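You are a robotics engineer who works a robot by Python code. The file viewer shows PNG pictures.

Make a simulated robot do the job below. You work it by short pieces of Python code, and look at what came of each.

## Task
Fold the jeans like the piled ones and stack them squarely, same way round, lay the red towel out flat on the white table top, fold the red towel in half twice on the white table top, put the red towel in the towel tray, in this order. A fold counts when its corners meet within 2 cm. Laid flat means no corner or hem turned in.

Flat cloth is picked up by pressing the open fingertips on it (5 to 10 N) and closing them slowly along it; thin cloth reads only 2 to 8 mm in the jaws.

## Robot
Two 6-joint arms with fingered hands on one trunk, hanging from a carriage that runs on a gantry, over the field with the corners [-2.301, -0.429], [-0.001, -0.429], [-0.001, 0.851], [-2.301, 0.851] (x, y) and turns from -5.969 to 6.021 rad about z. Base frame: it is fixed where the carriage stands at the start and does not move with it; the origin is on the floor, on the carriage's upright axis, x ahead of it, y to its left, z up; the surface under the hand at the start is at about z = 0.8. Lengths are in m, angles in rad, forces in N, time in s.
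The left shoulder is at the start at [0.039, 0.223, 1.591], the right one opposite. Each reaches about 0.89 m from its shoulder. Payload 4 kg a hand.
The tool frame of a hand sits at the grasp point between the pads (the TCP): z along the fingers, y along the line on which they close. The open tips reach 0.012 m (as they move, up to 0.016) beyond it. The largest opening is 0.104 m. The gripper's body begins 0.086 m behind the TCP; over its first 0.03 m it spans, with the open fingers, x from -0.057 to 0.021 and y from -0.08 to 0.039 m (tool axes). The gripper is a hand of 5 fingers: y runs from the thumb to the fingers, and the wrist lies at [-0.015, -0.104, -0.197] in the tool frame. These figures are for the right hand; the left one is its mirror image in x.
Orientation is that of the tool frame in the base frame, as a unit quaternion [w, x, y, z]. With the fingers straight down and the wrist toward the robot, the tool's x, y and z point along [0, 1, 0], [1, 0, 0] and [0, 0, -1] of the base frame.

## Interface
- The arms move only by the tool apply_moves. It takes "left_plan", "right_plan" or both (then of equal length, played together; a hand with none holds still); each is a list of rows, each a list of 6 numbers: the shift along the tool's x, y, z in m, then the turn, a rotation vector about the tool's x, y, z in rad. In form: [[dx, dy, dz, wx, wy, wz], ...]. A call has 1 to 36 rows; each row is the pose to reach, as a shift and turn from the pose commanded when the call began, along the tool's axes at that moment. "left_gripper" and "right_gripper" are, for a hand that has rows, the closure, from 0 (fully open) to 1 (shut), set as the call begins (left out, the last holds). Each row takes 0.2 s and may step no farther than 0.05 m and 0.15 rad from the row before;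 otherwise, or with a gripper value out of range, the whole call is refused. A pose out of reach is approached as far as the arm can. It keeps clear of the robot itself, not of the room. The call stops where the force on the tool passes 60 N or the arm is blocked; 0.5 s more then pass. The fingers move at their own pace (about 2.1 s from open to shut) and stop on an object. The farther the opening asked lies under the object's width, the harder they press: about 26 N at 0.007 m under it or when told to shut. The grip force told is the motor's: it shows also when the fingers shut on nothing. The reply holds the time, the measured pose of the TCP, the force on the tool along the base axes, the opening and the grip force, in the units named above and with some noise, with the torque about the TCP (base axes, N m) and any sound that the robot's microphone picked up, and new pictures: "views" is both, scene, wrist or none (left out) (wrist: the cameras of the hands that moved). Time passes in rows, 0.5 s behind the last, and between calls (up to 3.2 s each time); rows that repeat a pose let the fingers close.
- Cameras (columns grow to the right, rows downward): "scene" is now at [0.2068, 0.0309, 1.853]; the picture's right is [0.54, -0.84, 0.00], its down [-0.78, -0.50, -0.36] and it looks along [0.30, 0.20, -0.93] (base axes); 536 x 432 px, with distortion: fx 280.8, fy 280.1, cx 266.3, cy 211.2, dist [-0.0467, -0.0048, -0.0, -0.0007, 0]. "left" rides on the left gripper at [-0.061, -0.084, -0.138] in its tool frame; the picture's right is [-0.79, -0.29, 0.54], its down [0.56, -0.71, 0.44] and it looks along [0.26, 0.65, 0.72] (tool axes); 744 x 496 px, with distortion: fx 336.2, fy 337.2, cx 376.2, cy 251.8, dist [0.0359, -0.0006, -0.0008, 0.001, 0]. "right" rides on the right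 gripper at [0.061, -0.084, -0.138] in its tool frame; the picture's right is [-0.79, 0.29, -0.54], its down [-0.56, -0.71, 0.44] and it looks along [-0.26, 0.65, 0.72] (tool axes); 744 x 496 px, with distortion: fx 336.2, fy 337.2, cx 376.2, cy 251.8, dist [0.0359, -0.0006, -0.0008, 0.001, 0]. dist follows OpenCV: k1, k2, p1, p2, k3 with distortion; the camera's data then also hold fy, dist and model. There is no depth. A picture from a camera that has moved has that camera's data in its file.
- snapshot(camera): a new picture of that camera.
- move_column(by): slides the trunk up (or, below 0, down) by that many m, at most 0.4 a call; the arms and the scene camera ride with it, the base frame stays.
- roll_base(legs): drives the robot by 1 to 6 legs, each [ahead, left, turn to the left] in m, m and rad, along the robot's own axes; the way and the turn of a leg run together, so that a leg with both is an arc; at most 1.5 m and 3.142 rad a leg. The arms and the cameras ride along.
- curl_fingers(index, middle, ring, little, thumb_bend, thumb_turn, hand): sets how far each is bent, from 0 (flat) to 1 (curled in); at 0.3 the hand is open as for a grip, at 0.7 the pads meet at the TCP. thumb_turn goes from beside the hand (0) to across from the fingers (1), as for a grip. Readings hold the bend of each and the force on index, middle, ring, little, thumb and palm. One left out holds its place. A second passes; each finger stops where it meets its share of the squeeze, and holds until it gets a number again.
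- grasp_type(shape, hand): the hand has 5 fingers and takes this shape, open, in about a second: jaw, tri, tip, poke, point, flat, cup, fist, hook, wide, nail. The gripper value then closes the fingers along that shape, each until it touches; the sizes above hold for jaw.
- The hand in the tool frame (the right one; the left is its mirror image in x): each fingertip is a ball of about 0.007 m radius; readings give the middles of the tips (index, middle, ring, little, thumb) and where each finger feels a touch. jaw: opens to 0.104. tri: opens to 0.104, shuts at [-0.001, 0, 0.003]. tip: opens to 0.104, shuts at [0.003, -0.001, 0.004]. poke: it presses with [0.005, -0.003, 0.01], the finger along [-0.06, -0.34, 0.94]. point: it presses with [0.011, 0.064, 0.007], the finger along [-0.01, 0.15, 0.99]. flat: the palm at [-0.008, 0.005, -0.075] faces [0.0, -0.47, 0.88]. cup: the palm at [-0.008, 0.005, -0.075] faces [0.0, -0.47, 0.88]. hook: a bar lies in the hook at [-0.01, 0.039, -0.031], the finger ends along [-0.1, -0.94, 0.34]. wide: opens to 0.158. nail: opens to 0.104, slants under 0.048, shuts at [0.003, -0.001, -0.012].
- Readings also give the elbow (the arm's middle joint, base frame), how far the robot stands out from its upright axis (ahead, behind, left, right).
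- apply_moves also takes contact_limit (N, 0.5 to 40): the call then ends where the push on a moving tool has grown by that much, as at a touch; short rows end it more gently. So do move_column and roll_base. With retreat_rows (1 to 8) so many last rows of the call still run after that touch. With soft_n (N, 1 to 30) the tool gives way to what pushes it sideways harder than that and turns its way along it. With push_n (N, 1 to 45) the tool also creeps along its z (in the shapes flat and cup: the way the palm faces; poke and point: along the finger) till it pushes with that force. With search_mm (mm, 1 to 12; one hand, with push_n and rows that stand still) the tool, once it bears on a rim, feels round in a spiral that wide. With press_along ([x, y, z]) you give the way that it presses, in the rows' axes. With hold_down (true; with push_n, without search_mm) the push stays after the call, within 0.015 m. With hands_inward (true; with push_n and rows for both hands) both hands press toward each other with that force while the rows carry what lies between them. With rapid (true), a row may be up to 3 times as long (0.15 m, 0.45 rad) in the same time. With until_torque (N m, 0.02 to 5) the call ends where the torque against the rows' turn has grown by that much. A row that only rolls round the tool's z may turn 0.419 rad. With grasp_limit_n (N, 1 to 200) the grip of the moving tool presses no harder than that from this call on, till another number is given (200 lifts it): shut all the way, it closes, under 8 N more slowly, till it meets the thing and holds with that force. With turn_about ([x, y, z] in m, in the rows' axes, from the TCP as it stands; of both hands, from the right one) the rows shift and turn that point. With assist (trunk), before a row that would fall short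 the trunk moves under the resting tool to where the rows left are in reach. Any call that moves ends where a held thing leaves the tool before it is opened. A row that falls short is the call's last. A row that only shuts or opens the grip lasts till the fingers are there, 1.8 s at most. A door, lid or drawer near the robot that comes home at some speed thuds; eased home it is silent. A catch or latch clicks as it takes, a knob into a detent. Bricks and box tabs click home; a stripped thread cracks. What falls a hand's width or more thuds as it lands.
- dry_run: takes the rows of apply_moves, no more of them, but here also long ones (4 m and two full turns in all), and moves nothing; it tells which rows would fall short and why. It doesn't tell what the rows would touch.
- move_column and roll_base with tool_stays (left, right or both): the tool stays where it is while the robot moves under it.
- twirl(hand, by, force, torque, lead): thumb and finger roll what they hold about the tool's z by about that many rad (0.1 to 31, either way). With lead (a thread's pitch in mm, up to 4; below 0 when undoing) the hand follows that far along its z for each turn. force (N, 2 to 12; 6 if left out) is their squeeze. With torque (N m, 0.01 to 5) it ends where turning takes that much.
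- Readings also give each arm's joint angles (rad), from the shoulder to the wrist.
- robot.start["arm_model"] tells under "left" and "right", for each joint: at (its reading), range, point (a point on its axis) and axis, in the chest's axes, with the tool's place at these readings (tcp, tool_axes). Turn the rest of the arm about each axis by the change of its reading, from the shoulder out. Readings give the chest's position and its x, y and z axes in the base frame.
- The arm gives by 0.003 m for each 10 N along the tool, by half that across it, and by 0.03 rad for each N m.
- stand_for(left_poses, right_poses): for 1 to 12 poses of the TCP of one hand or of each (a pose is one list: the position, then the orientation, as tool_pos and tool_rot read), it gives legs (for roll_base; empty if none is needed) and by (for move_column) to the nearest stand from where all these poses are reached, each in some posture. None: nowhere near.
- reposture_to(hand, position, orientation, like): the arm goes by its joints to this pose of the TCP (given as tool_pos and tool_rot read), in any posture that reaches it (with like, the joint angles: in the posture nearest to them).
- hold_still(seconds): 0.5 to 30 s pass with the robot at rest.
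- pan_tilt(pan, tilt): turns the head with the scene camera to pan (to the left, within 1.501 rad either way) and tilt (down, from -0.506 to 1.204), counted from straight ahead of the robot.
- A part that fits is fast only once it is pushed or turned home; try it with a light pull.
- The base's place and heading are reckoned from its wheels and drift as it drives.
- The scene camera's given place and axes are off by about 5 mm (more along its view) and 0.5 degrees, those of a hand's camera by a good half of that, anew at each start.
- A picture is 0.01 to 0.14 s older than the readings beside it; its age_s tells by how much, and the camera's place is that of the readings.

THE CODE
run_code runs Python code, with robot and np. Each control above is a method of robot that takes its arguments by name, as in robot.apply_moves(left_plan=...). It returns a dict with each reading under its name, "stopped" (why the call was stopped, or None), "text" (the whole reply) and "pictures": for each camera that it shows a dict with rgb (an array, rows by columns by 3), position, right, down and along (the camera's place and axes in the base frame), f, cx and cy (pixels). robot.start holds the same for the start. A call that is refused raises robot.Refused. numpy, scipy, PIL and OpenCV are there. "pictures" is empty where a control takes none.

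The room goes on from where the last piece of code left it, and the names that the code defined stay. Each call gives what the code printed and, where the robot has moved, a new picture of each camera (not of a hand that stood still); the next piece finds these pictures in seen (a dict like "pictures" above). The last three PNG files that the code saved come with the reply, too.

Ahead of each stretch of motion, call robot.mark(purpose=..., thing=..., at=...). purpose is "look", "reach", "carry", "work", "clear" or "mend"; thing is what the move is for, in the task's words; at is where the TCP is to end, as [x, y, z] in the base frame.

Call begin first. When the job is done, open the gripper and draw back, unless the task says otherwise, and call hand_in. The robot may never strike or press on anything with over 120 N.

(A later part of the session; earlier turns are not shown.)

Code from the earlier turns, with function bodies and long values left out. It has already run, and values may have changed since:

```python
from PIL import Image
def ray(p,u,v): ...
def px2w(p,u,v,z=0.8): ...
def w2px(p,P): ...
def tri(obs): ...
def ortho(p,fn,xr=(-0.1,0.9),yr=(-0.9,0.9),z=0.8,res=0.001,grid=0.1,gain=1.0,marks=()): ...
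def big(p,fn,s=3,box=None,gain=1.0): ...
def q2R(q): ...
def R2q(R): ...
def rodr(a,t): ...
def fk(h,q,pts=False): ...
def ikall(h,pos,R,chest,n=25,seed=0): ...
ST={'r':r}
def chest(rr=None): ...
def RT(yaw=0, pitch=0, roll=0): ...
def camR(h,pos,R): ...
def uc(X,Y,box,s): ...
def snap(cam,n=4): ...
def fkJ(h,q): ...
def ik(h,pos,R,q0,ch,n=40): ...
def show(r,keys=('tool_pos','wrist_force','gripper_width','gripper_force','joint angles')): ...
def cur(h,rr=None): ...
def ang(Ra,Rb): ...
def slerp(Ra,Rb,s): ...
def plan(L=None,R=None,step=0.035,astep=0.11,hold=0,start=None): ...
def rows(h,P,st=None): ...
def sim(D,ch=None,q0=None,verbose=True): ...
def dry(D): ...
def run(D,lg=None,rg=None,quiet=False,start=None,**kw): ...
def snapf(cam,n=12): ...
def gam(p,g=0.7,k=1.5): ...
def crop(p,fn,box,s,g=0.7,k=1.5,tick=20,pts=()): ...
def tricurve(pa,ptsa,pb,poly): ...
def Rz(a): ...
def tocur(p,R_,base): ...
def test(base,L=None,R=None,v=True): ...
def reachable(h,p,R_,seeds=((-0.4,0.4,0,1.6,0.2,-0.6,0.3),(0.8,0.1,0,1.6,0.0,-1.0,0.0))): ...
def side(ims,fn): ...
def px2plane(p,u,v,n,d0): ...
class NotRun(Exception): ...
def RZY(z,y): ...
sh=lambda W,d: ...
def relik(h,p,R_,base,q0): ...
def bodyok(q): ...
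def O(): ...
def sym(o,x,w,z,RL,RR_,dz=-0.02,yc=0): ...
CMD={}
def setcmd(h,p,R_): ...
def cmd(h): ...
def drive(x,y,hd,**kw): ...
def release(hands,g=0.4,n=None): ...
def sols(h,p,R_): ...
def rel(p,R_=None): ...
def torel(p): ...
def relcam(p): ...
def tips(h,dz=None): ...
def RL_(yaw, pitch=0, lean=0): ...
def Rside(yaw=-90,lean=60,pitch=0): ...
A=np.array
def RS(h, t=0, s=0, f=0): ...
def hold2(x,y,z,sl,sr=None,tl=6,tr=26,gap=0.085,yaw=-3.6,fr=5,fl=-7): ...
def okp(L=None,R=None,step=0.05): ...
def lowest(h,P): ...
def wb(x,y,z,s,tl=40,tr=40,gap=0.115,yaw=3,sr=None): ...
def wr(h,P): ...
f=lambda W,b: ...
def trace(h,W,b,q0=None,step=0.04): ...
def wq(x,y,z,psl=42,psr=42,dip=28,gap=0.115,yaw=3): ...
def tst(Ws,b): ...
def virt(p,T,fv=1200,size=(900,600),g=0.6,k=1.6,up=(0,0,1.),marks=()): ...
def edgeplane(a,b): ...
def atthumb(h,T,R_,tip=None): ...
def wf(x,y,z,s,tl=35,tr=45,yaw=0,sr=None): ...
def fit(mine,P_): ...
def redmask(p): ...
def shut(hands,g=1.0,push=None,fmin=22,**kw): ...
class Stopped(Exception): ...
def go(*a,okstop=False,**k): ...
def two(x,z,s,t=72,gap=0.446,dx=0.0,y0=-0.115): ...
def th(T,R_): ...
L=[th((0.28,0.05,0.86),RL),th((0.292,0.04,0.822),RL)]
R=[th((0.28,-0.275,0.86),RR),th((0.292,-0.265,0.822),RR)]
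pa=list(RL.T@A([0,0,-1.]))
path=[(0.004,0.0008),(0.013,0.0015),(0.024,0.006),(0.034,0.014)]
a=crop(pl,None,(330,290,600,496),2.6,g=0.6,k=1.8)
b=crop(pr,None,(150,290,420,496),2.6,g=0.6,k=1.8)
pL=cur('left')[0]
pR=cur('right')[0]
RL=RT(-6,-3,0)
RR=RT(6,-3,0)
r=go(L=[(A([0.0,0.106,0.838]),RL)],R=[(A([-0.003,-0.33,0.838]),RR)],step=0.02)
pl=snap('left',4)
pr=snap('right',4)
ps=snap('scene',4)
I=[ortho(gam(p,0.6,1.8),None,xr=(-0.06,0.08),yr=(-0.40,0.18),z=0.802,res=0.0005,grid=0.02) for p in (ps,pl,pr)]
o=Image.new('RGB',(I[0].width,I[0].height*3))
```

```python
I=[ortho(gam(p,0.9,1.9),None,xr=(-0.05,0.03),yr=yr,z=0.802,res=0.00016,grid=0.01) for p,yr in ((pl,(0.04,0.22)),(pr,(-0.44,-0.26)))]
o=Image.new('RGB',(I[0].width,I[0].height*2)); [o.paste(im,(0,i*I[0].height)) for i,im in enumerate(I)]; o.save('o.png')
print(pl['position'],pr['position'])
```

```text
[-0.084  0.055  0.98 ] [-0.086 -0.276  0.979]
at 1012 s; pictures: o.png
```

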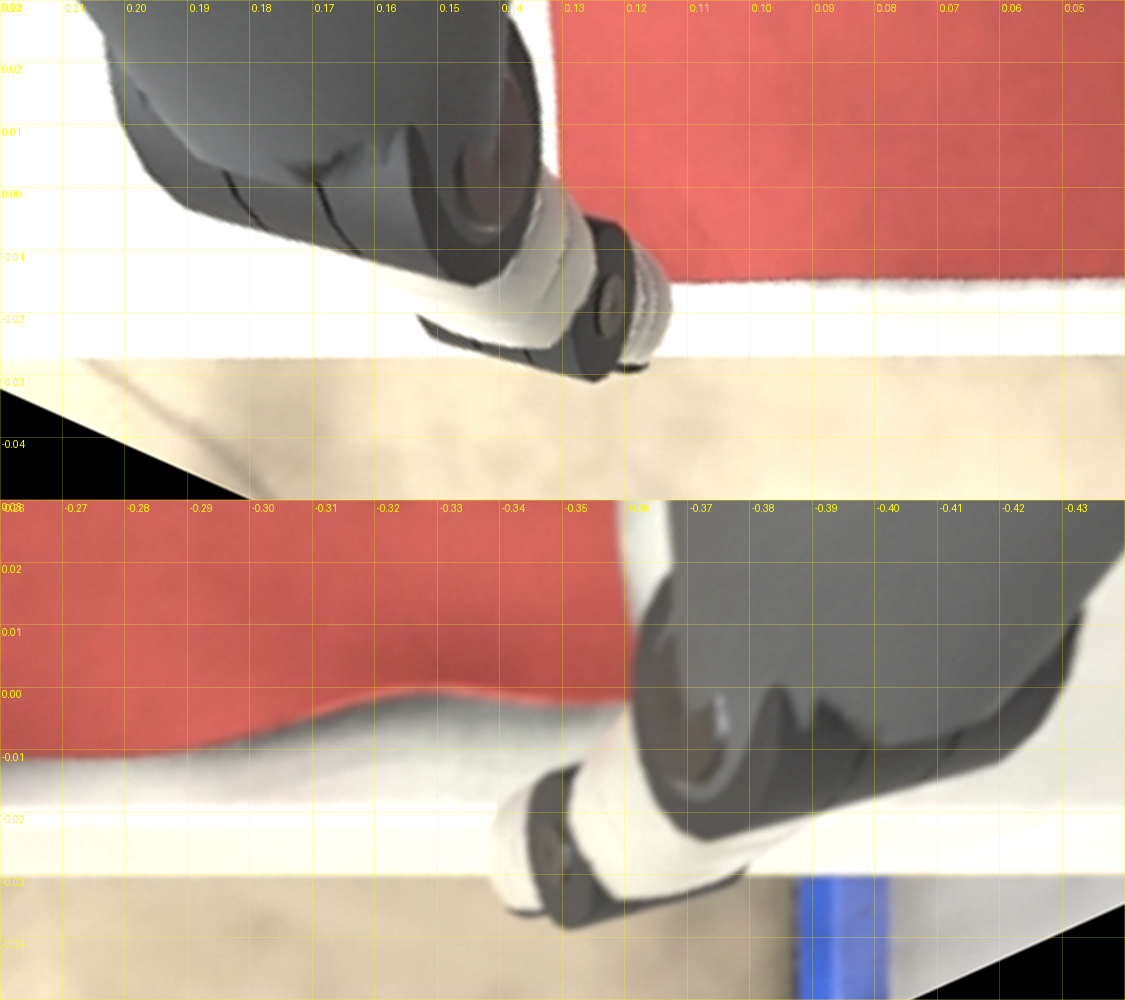

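```python
pa=list(RL.T@A([0,0,-1.]))
r=go(L=[(A([0.0,0.106,0.816]),RL)],R=[(A([-0.003,-0.33,0.816]),RR)],step=0.012)
pL=cur('left')[0]; pR=cur('right')[0]
r=go(L=[(pL,RL)],R=[(pR,RR)],hold=3,push_n=4,press_along=pa)
pL=cur('left')[0]; pR=cur('right')[0]
r=go(L=[(pL+A([-0.022,0,0]),RL)],R=[(pR+A([-0.028,0,0]),RR)],step=0.007,push_n=4,press_along=pa)
pL=cur('left')[0]; pR=cur('right')[0]
SL=RT(-6,30,0); SR=RT(6,30,0)
L=[(pL+A([-0.003,0,0.015]),RT(-6,5,0)),(A([-0.03,0.109,0.815]),SL)]; R=[(pR+A([-0.003,0,0.015]),RT(6,5,0)),(A([-0.033,-0.336,0.815]),SR)]
print(okp(L+[(A([0.0,0.109,0.803]),SL)],R+[(A([-0.003,-0.336,0.803]),SR)]))
r=go(L=L,R=R,step=0.015,astep=0.1)
pl=snap('left',4); pr=snap('right',4)
a=crop(pl,None,(300,230,570,460),2.6,g=0.7,k=1.7); b=crop(pr,None,(180,230,450,460),2.6,g=0.7,k=1.7); side([a,b],'c1.png')
print([t.round(3) for t in tips('left')]); print([t.round(3) for t in tips('right')])
```

```text
t 1013.1 stopped None base [-0.4388, -0.1146, -0.001] chest z 1.4484
  left [[-0.0003, 0.1061, 0.8176], [0.1, 0.6, -0.1], 0.0513, 0.0, [-0.068, -0.108, 0.0, 1.47, -0.04, -0.81, -0.129]]
  right [[-0.0037, -0.33, 0.8148], [-0.5, 0.3, -0.3], 0.052, 0.1, [-0.08, -0.106, 0.0, 1.478, -0.042, -0.806, -0.122]]
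  > left joints allow a turn about the tool's z of: [2.094, -0.349]
  > right joints allow a turn about the tool's z of: [0.349, -2.269]
  > stops so far: 1, the hardest at 94 N
t 1014.4 stopped None base [-0.4388, -0.1146, -0.001] chest z 1.4485
  left [[-0.0007, 0.1058, 0.8136], [-0.8, -0.2, 3.2], 0.0513, 0.2, [-0.066, -0.108, 0.0, 1.456, -0.04, -0.792, -0.129]]
  right [[-0.0036, -0.3301, 0.8135], [-0.3, -0.4, 4.5], 0.052, 0.1, [-0.08, -0.108, 0.0, 1.471, -0.042, -0.792, -0.122]]
  > left joints allow a turn about the tool's z of: [2.094, -0.349]
  > right joints allow a turn about the tool's z of: [0.349, -2.269]
  > stops so far: 1, the hardest at 94 N
t 1015.7 stopped None base [-0.4388, -0.1146, -0.001] chest z 1.4484
  left [[-0.0195, 0.106, 0.8139], [1.3, -0.9, 3.7], 0.0522, 0.1, [-0.12, -0.106, 0.0, 1.518, -0.017, -0.805, -0.15]]
  right [[-0.03, -0.3295, 0.8153], [1.1, -0.3, 3.5], 0.0524, 0.2, [-0.154, -0.112, 0.0, 1.548, -0.037, -0.805, -0.145]]
  > left joints allow a turn about the tool's z of: [2.443, -0.349]
  > right joints allow a turn about the tool's z of: [0.349, -2.967]
  > stops so far: 1, the hardest at 94 N
every row is in reach
t 1017.6 stopped None base [-0.4388, -0.1146, -0.001] chest z 1.4484
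  left [[-0.0329, 0.1096, 0.8131], [-0.7, 0.1, 0.8], 0.0511, 0.0, [-0.332, -0.019, 0.0, 1.56, 0.883, -0.119, -0.948]]
  right [[-0.0359, -0.3374, 0.8118], [0.4, -0.6, 0.6], 0.0521, 0.0, [-0.34, 0.002, 0.0, 1.566, 0.967, -0.113, -0.995]]
  > left joints allow a turn about the tool's z of: [2.793, 0.0]
  > right joints allow a turn about the tool's z of: [0.0, -2.793]
  > stops so far: 1, the hardest at 94 N
[array([-0.003,  0.098,  0.826]), array([-0.001,  0.117,  0.825]), array([-0.001,  0.136,  0.829]), array([-0.004,  0.156,  0.841]), array([-0.061,  0.113,  0.794])]
[array([-0.006, -0.326,  0.825]), array([-0.004, -0.344,  0.825]), array([-0.003, -0.363,  0.827]), array([-0.008, -0.385,  0.838]), array([-0.064, -0.34 ,  0.792])]
at 1018 s; pictures: scene, right, left, c1.png
```

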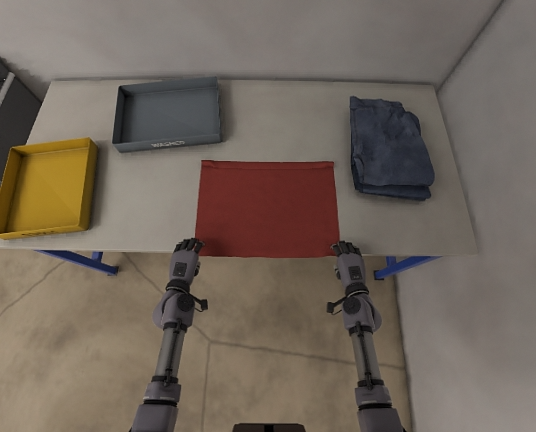

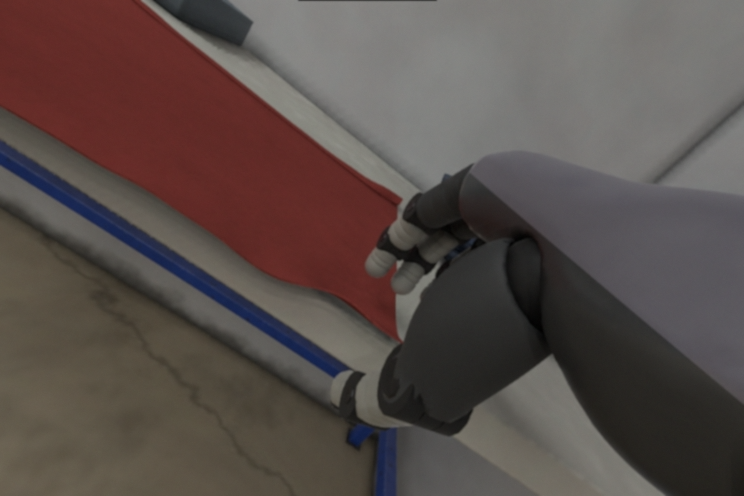

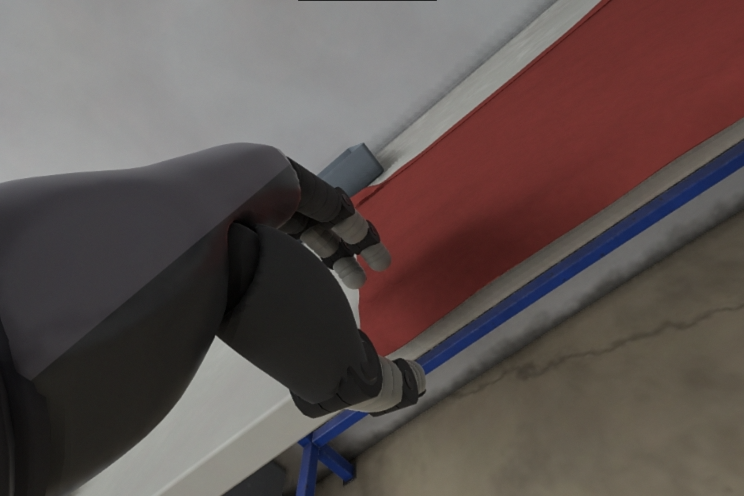

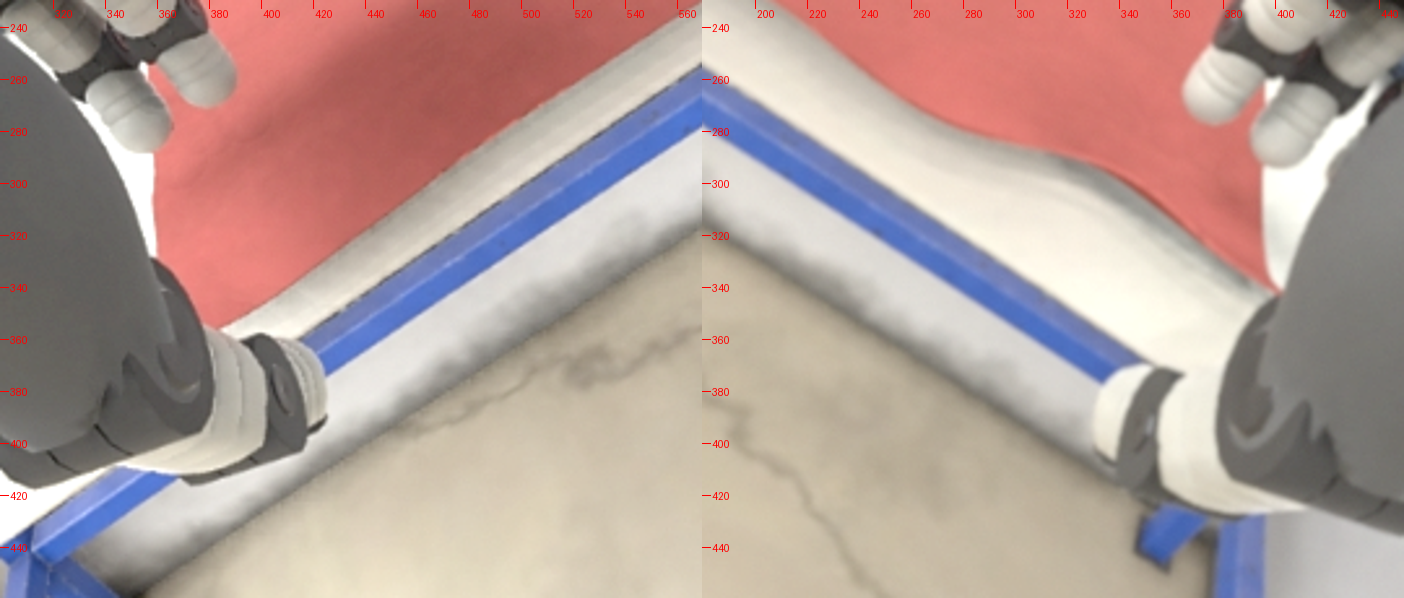

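```python
L=[(A([-0.022,0.109,0.805]),SL),(A([-0.001,0.109,0.806]),SL),(A([0.0,0.109,0.829]),SL)]
R=[(A([-0.025,-0.337,0.805]),SR),(A([-0.004,-0.337,0.806]),SR),(A([-0.003,-0.337,0.831]),SR)]
r=go(L=L,R=R,step=0.009,contact_limit=6)
pl0=snap('left',2); pr0=snap('right',2)
SL2=RT(-6,15,0); SR2=RT(6,15,0)
r=go(L=[(A([-0.009,0.109,0.822]),SL2)],R=[(A([-0.011,-0.337,0.823]),SR2)],astep=0.055,lg=1.0,rg=1.0,hold=2,grasp_limit_n=15)
r=robot.hold_still(seconds=0.5); ST['r']=r; show(r)
pl=snap('left',3); pr=snap('right',3)
a=crop(pl0,None,(300,230,570,440),2.4,g=0.7,k=1.7); b=crop(pr0,None,(180,230,450,440),2.4,g=0.7,k=1.7); side([a,b],'c0.png')
a=crop(pl,None,(300,230,570,440),2.4,g=0.7,k=1.7); b=crop(pr,None,(180,230,450,440),2.4,g=0.7,k=1.7); side([a,b],'c1.png')
```

```text
t 1020.6 stopped None base [-0.4388, -0.1146, -0.001] chest z 1.4484
  left [[-0.0044, 0.1097, 0.8273], [-0.1, 0.4, -0.3], 0.0511, 0.1, [-0.269, -0.042, 0.0, 1.536, 0.66, -0.145, -0.744]]
  right [[-0.0053, -0.3371, 0.8275], [0.8, 0.4, 0.1], 0.0521, 0.1, [-0.279, -0.023, 0.0, 1.545, 0.702, -0.14, -0.754]]
  > left joints allow a turn about the tool's z of: [2.793, 0.0]
  > right joints allow a turn about the tool's z of: [0.0, -2.793]
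  > stops so far: 1, the hardest at 94 N
t 1022.5 stopped None base [-0.4388, -0.1146, -0.001] chest z 1.4484
  left [[-0.0112, 0.1085, 0.8202], [0.0, 0.1, 0.5], 0.0, 0.1, [-0.227, -0.087, 0.0, 1.532, 0.108, -0.417, -0.25]]
  right [[-0.014, -0.3373, 0.8203], [0.6, 0.3, 0.2], 0.0066, 0.0, [-0.237, -0.072, 0.0, 1.539, 0.127, -0.407, -0.241]]
  > left joints allow a turn about the tool's z of: [2.967, 0.0]
  > right joints allow a turn about the tool's z of: [0.0, -2.967]
  > stops so far: 1, the hardest at 94 N
t 1023.0 stopped None base [-0.4388, -0.1146, -0.001] chest z 1.4484
  left [[-0.0112, 0.1085, 0.8202], [-0.2, -0.3, -0.5], 0.0, 13.6, [-0.227, -0.087, 0.0, 1.532, 0.108, -0.417, -0.251]]
  right [[-0.014, -0.3373, 0.8202], [0.3, -0.7, -0.4], 0.0, 3.2, [-0.237, -0.072, 0.0, 1.539, 0.127, -0.407, -0.241]]
  > stops so far: 1, the hardest at 94 N
at 1023 s; pictures: scene, right, left, c0.png, c1.png
```

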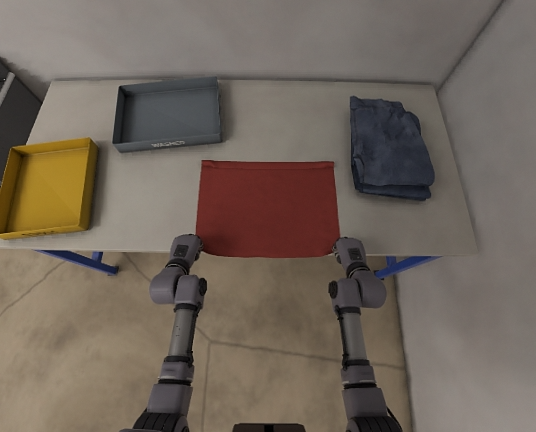

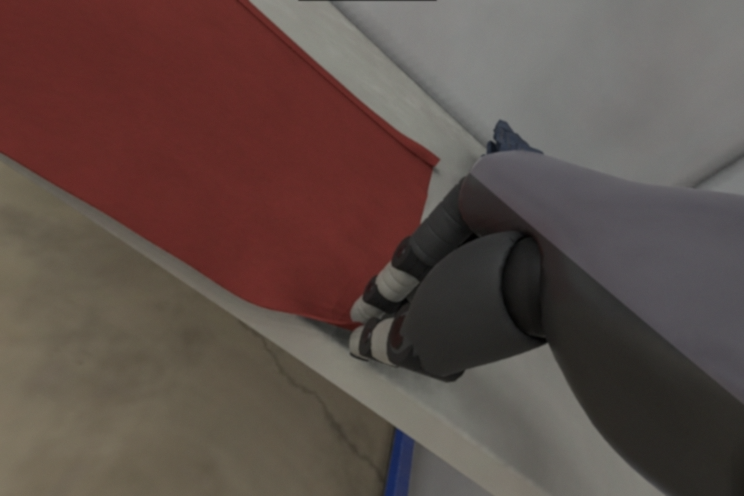

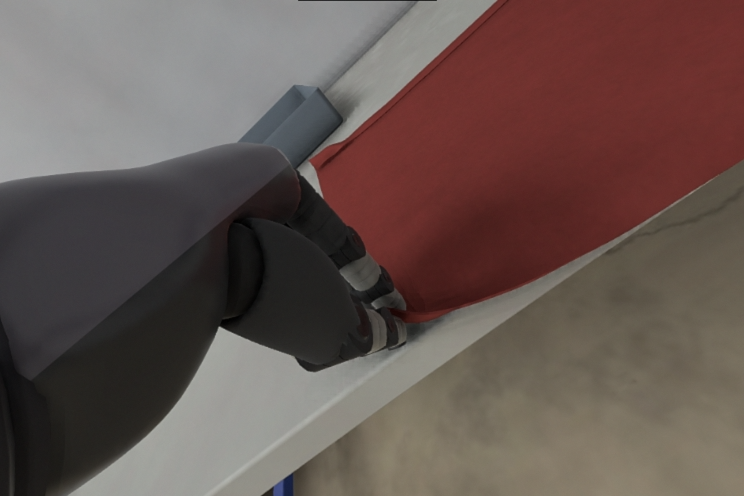

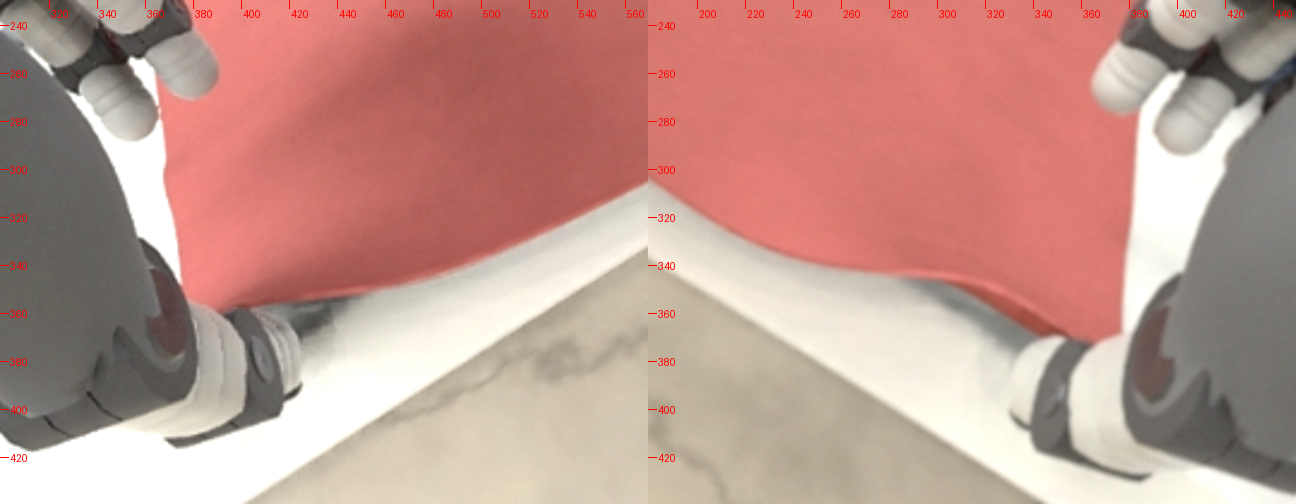

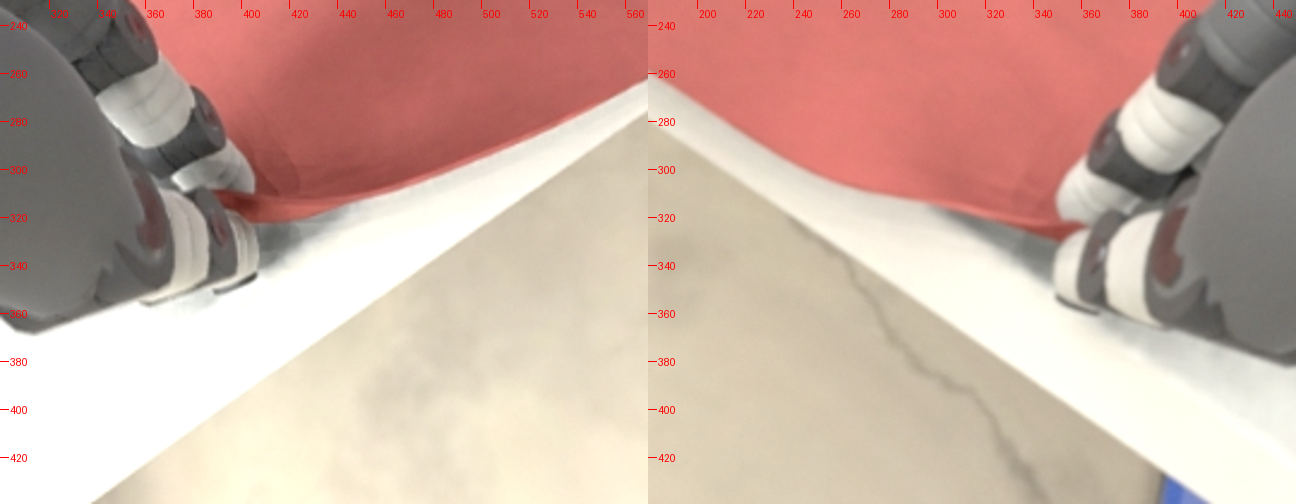

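```python
r=robot.hold_still(seconds=0.6); ST['r']=r; print(r['left_gripper_force'],r['right_gripper_force'])
robot.mark(purpose='mend',thing='red towel',at=[0.355,0.107,1.165])
def two(x,z,s,t=75,gap=0.444,y0=-0.114,dx=0.0,dz=0.0):
    return (A([x+dx,y0+gap/2,z+dz]),RS('left',t,s,0)),(A([x-dx,y0-gap/2,z-dz]),RS('right',t,s,0))
W=[two(0.005,0.86,-12,82,0.446),two(0.105,0.965,-5,76)]
r=go(L=[w[0] for w in W],R=[w[1] for w in W],step=[0.015,0.03])
r=drive(-0.22,-0.114,0.0,tool_stays='both'); CMD.clear(); show(r)
W=[two(0.25,1.095,0,70),two(0.35,1.16,5,66)]
print(okp([w[0] for w in W],[w[1] for w in W]))
ps=snap('scene',3)
```

```text
15.1 15.2
t 1026.6 stopped None base [-0.4388, -0.1146, -0.001] chest z 1.4484
  left [[0.1058, 0.1078, 0.9634], [0.1, 0.6, 0.1], 0.0, 15.2, [0.131, -0.009, 0.0, 1.682, 0.211, -1.086, 0.042]]
  right [[0.105, -0.3388, 0.9624], [1.0, 0.4, 0.2], 0.0, 14.7, [0.12, 0.017, 0.0, 1.686, 0.239, -1.072, 0.056]]
  > left joints allow a turn about the tool's z of: [2.793, -0.698]
  > right joints allow a turn about the tool's z of: [0.698, -2.793]
  > stops so far: 1, the hardest at 94 N
t 1031.5 stopped None base [-0.2184, -0.1141, 0.005] chest z 1.4479
  left [[0.1017, 0.1061, 0.9624], [0.1, 0.1, -0.8], 0.0, 14.6, [-0.52, -0.024, 0.0, 2.26, 0.22, -1.018, 0.007]]
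  right [[0.1005, -0.339, 0.9599], [-0.2, 0.0, 0.0], 0.0, 15.0, [-0.541, 0.044, 0.0, 2.257, 0.25, -0.977, 0.061]]
  > stops so far: 1, the hardest at 94 N
every row is in reach
at 1032 s; pictures: scene, right, left
```

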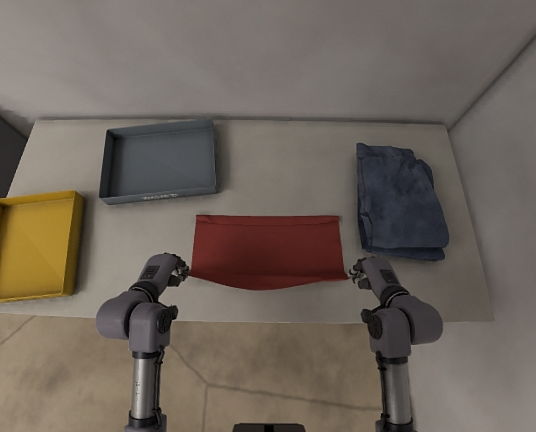

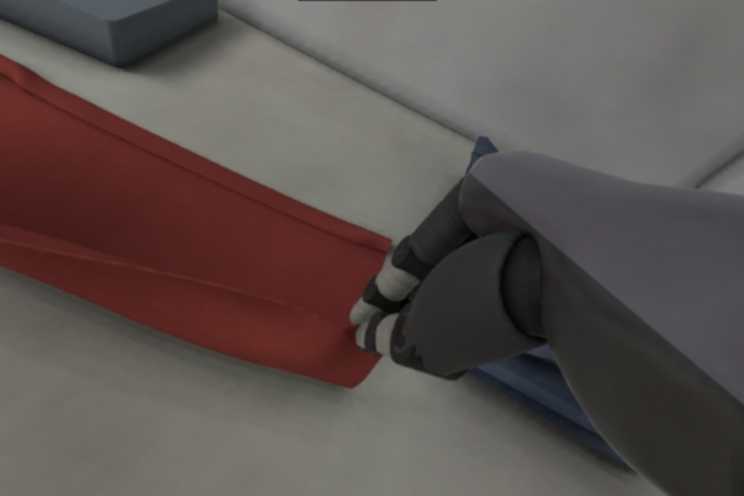

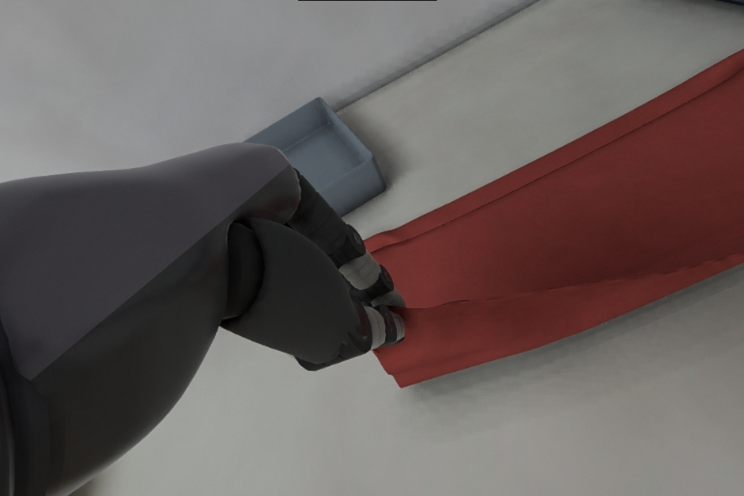

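```python
W=[two(0.25,1.10,0,70,0.447),two(0.352,1.168,5,66,0.447)]
r=go(L=[w[0] for w in W],R=[w[1] for w in W],step=0.025,hold=2)
ps=snap('scene',3); pl=snap('left',3); pr=snap('right',3)
crop(ps,'c1.png',(130,150,400,260),4.2,tick=10)
print(r.get('left_mean force'),r.get('right_mean force'))
```

```text
t 1035.5 stopped None base [-0.2183, -0.114, 0.005] chest z 1.4479
  left [[0.3527, 0.1108, 1.1667], [0.7, 0.1, -1.0], 0.0, 15.0, [0.506, 0.117, 0.0, 1.862, 0.461, -1.742, 0.356]]
  right [[0.3529, -0.3361, 1.1692], [0.1, 0.0, 0.3], 0.0, 15.1, [0.503, 0.14, 0.0, 1.871, 0.475, -1.742, 0.365]]
  > left joints allow a turn about the tool's z of: [1.571, -0.873]
  > right joints allow a turn about the tool's z of: [0.873, -1.571]
  > stops so far: 1, the hardest at 94 N
[0.48, -0.21, -0.29] [0.21, -0.21, -0.36]
at 1036 s; pictures: scene, right, left, c1.png
```

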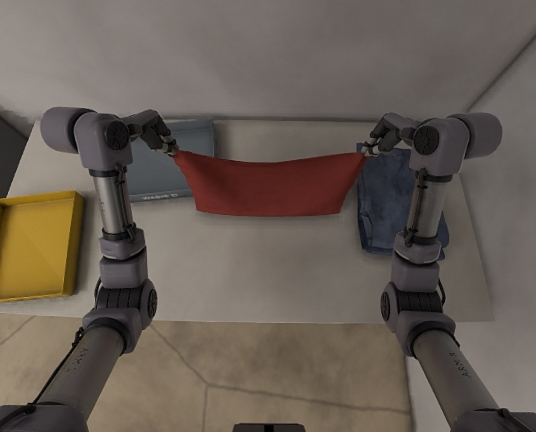

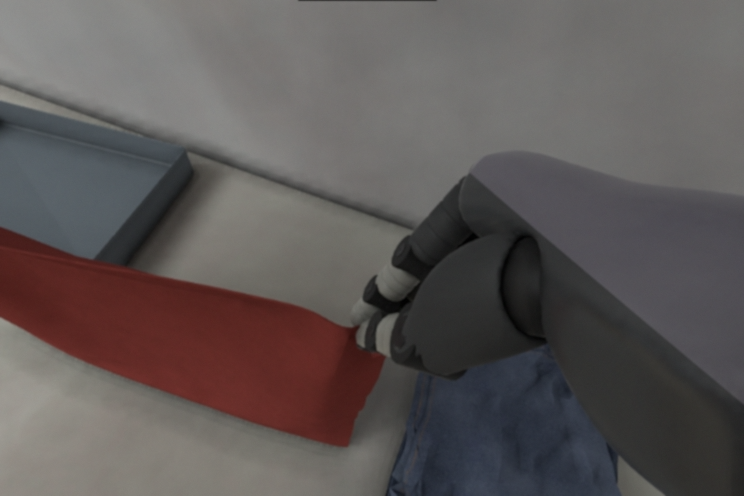

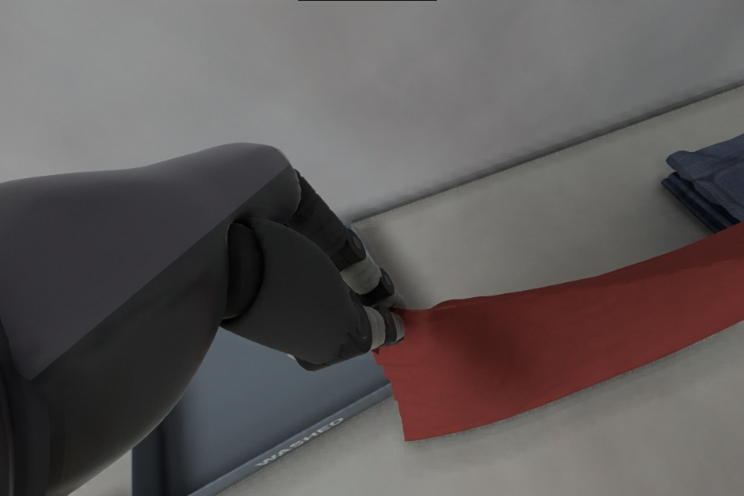

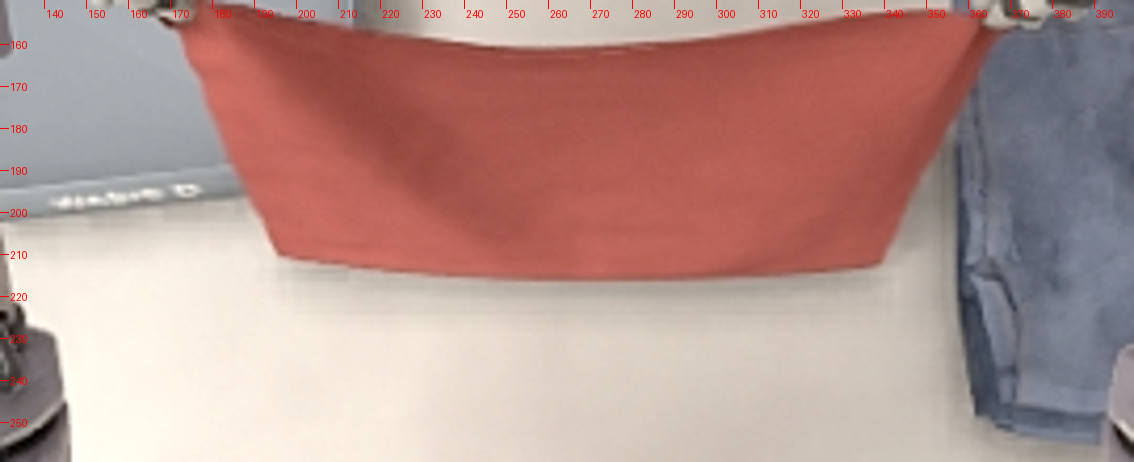

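```python
pl=snap('left',6); pr=snap('right',6); ps=snap('scene',6)
a=crop(pl,None,(360,340,480,460),5,g=0.6,k=1.8); b=crop(pr,None,(280,345,400,465),5,g=0.6,k=1.8); side([a,b],'c1.png')
print(tri([(ps,195.5,210),(pl,406,441)]),tri([(ps,339.5,212),(pr,348,447)]))
```

```text
(array([0.34 , 0.13 , 0.829]), [0.0013093544569915392, 0.0013093544569914937]) (array([ 0.337, -0.36 ,  0.82 ]), [0.0014311997602290893, 0.0014311997602291752])
at 1038 s; pictures: c1.png
```

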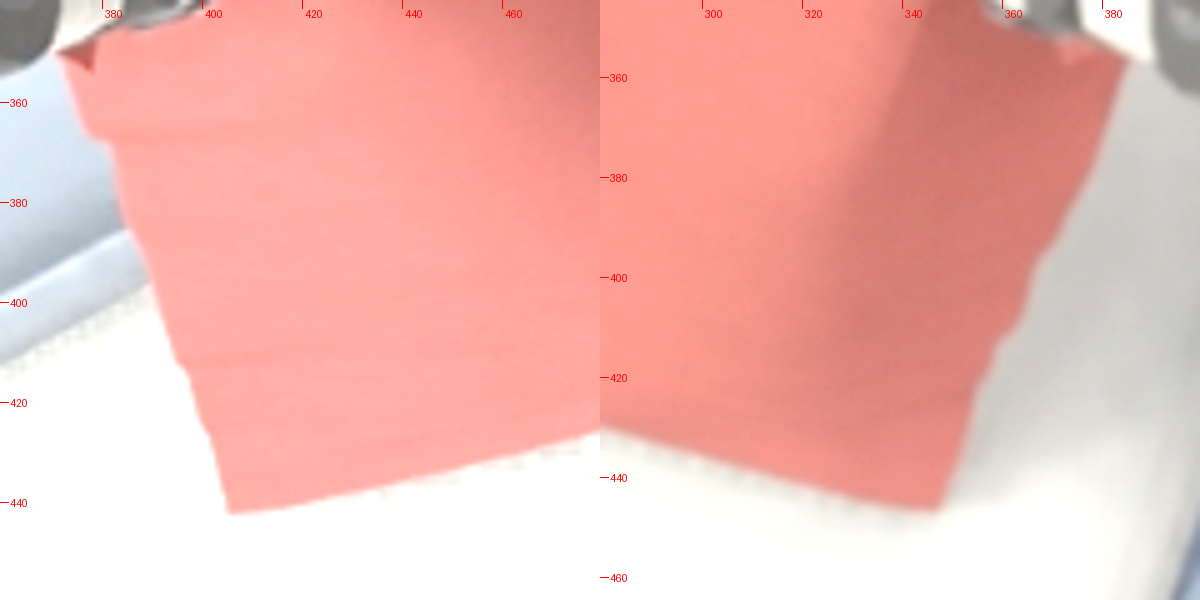

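```python
robot.mark(purpose='look',thing='red towel',at=[0.345,0.11,1.165])
for s_ in (45,38,30):
    w=two(0.345,1.165,s_,66,0.452); o=okp([w[0]],[w[1]]); print(s_,o[:120],(w[0][0]+w[0][1]@A([-0.061,-0.084,-0.138])).round(3))
```

```text
45 left hand would fall short: row 3, 4, 5 (row 3: joint 5 at its end (1 is at the shoulder); short by 0.002 m and 0.07 rad [0.392 0.112 1.331]
38 left hand would fall short: row 3, 4 (row 3: joint 5 at its end (1 is at the shoulder); short by 0.002 m and 0.087 rad;  [0.372 0.112 1.336]
30 left hand would fall short: row 3 (row 3: joint 5 at its end (1 is at the shoulder); short by 0.002 m and 0.087 rad; ano [0.348 0.112 1.338]
at 1038 s; pictures: scene
```

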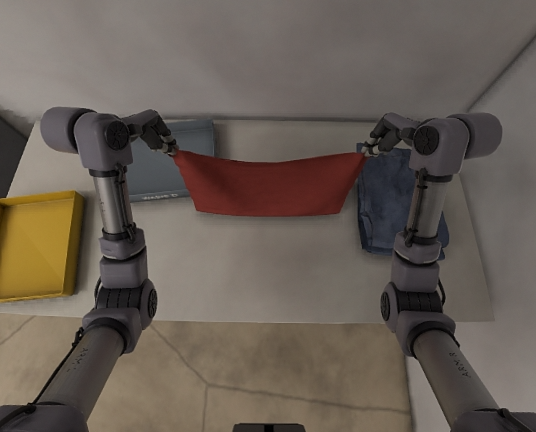

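```python
w=(A([0.352,-0.339,1.165]),RS('right',38,12,0)); print(okp(R=[w]),(w[0]+w[1]@A([0.061,-0.084,-0.138])).round(3))
r=go(R=[w],astep=0.09,hold=1)
pr=snap('right',6)
I1,bk=virt(pr,(0.35,-0.36,0.85),fv=1800,size=(800,700),up=(1,0,0),marks=[(0.337,-0.36,0.82),(0.365,-0.36,0.803)]); I1.save('v1.png')
```

```text
every row is in reach [ 0.297 -0.41   1.313]
t 1039.8 stopped None base [-0.2183, -0.1141, 0.005] chest z 1.4479
  left [[0.3527, 0.1105, 1.1666], [-0.1, 0.0, -0.2], 0.0, 15.3, [0.506, 0.117, 0.0, 1.862, 0.461, -1.742, 0.356]]
  right [[0.3527, -0.3391, 1.1656], [0.3, -0.1, -0.3], 0.0, 15.0, [0.426, 0.4, 0.0, 1.766, 1.07, -1.468, 0.675]]
  > right joints allow a turn about the tool's z of: [0.698, -1.745]
  > stops so far: 1, the hardest at 94 N
at 1040 s; pictures: scene, right, v1.png
```

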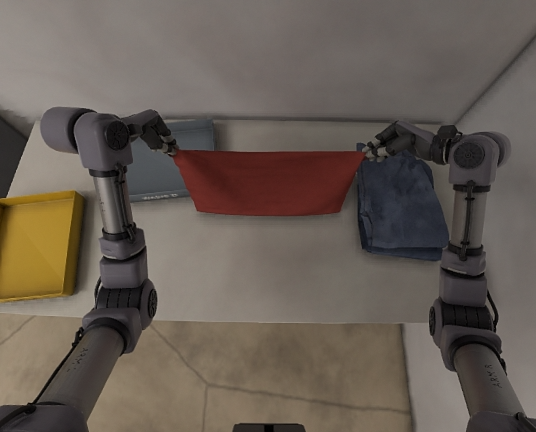

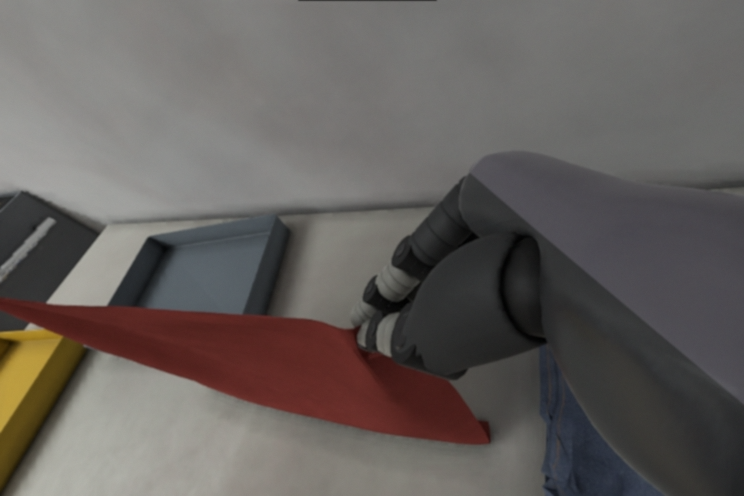

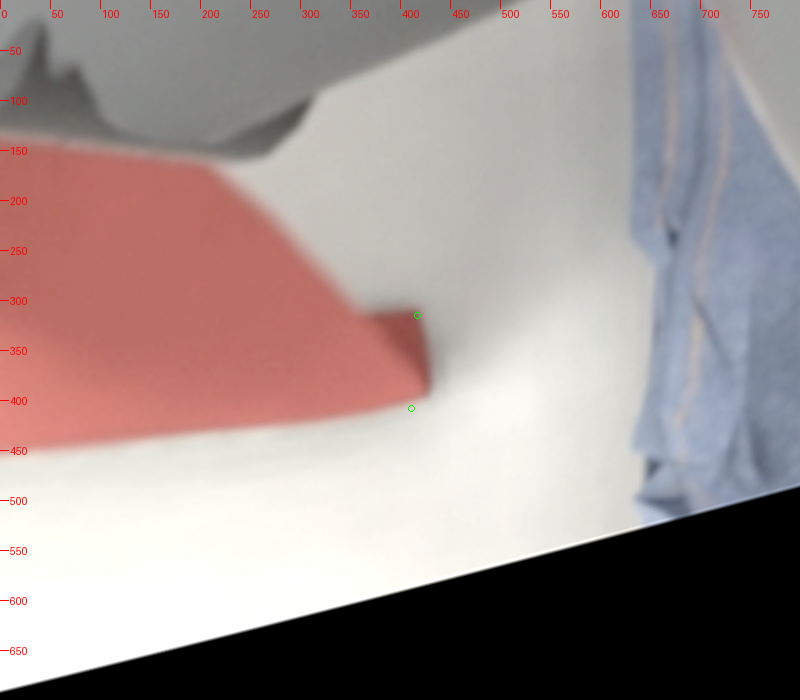

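```python
robot.mark(purpose='work',thing='red towel',at=[0.01,0.11,0.825])
W=[two(0.367,1.166,3,66,0.449),two(0.33,1.125,0,68,0.449),two(0.20,0.997,-5,72,0.449),two(0.085,0.895,-15,76,0.449)]
Wf=W+[two(0.008,0.822,-25,78,0.449)]
print(okp([w[0] for w in Wf],[w[1] for w in Wf]))
r=go(L=[w[0] for w in W],R=[w[1] for w in W],step=[0.012,0.02,0.028,0.025])
ps=snap('scene',3)
ortho(gam(ps,0.6,1.5),'o.png',xr=(-0.1,0.5),yr=(-0.5,0.4),z=0.803,res=0.0008,grid=0.05)
```

```text
left hand would fall short: row 14 (row 14: the arm can't take that pose from this posture; short by 0.006 m and 0.017 rad; another posture of the arm reaches the last pose; with assist the robot looks for a place from which the rows are in reach)
t 1044.8 stopped None base [-0.2183, -0.114, 0.005] chest z 1.4479
  left [[0.0846, 0.1133, 0.896], [-0.7, 0.0, -0.4], 0.0, 14.8, [-0.63, 0.021, 0.0, 2.04, 0.405, -0.52, -0.185]]
  right [[0.0869, -0.3396, 0.8946], [0.7, -0.1, -0.3], 0.0, 14.9, [-0.634, 0.038, 0.0, 2.037, 0.401, -0.504, -0.171]]
  > left joints allow a turn about the tool's z of: [2.443, -0.349]
  > right joints allow a turn about the tool's z of: [0.349, -2.443]
  > stops so far: 1, the hardest at 94 N
at 1045 s; pictures: scene, right, left, o.png
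```

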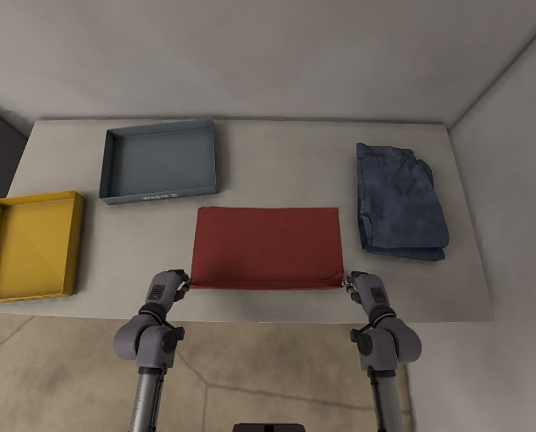

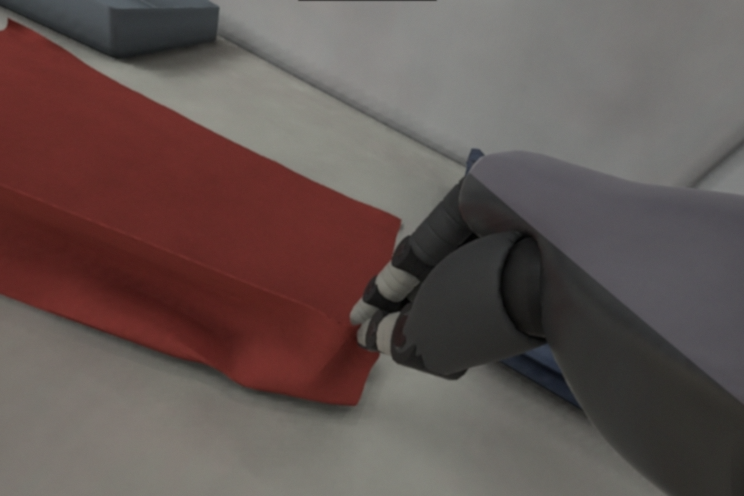

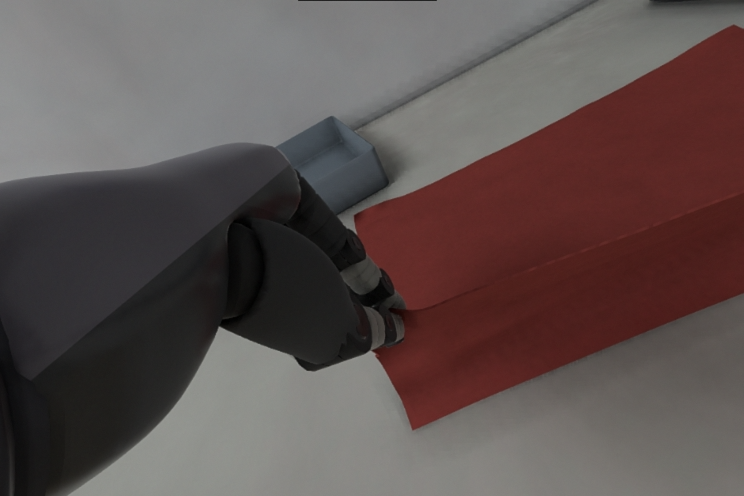

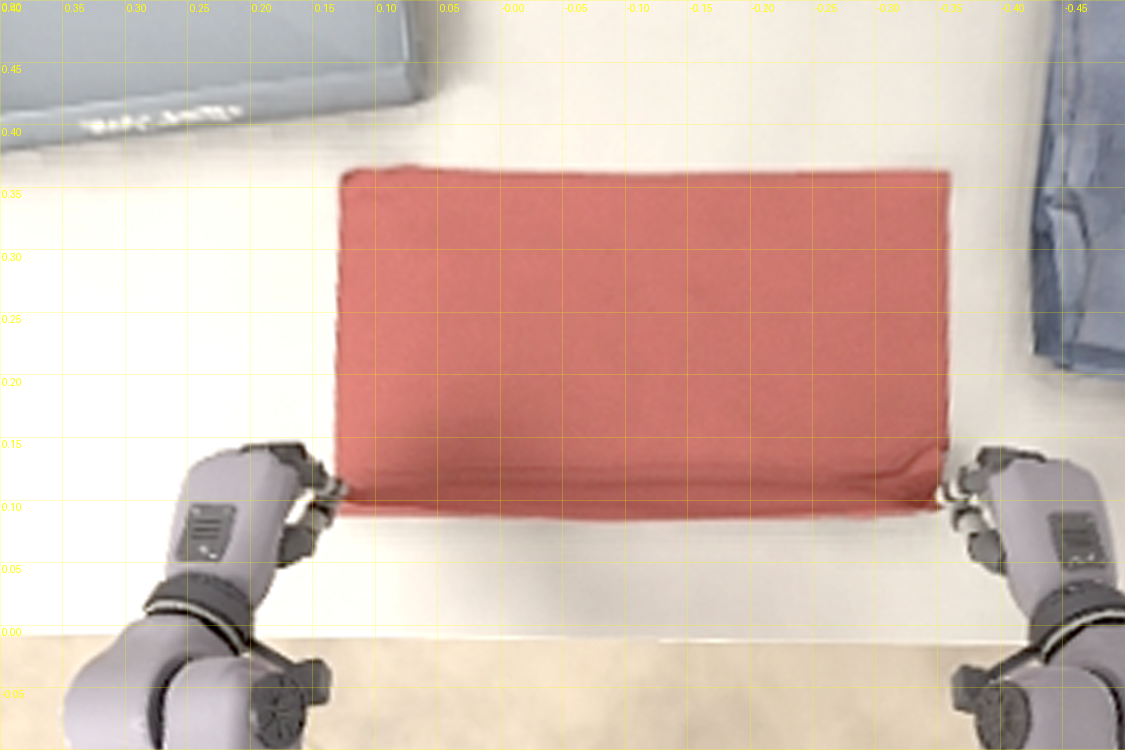

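```python
import inspect
ps=snap('scene'); pl=snap('left'); pr=snap('right')
crop(ps,'s.png',(0,0,536,432),2,g=0.7,k=1.3,tick=40)
side([Image.fromarray(gam(pl,0.7,1.3)['rgb']),Image.fromarray(gam(pr,0.7,1.3)['rgb'])],'h.png')
ortho(gam(ps,0.6,1.5),'o.png',(-0.1,0.6),(-0.5,0.3),0.803,0.0008,0.05)
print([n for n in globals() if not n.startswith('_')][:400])
```

```text
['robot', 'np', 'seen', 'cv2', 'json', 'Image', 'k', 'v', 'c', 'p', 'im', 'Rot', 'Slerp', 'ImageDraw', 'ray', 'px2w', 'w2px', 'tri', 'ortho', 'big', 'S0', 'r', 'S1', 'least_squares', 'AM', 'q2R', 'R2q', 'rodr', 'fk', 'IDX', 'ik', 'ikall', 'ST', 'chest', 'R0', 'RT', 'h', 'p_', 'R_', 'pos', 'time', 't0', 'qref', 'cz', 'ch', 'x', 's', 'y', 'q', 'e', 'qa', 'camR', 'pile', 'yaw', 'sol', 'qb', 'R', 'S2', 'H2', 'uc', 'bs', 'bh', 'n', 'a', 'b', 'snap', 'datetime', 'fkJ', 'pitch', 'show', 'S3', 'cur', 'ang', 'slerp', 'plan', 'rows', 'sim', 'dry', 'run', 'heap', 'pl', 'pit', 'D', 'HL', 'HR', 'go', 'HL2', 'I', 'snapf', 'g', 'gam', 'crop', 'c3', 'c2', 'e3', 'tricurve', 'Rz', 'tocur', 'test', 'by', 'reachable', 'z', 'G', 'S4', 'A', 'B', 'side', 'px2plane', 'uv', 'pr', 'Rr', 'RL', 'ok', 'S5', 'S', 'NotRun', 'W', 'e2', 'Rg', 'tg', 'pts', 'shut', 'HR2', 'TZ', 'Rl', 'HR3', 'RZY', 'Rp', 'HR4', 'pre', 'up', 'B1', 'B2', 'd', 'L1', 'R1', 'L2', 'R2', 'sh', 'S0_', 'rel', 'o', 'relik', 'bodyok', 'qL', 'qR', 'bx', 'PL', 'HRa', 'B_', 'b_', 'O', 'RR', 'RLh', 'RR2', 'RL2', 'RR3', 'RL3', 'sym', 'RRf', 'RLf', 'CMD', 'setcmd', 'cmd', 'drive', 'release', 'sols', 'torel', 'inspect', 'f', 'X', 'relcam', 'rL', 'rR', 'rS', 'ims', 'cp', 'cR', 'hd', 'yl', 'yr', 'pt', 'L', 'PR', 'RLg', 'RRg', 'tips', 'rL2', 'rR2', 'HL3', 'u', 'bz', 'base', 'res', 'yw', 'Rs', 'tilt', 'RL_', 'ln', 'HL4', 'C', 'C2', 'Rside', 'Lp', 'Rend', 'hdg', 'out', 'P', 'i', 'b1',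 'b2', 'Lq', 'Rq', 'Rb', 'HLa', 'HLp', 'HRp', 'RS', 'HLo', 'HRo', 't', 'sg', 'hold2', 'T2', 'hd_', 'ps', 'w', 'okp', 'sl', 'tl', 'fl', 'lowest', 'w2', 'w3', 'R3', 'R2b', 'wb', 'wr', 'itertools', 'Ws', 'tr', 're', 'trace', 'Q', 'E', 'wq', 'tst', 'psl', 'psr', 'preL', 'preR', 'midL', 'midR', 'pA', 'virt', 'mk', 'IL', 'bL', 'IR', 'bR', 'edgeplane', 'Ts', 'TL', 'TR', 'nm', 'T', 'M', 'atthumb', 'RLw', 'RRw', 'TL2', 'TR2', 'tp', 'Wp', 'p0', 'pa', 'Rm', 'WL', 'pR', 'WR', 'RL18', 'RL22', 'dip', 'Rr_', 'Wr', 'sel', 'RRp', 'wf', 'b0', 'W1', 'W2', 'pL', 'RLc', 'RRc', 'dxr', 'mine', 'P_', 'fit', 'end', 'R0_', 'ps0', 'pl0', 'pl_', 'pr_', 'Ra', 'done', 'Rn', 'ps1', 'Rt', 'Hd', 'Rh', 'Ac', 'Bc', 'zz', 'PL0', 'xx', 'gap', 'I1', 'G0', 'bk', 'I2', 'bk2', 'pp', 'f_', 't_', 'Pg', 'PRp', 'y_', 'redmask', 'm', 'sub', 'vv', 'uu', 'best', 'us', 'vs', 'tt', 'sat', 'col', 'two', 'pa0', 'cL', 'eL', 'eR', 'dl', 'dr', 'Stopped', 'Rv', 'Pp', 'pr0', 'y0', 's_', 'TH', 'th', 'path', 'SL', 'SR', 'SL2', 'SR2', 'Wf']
at 1046 s; pictures: s.png, h.png, o.png
```

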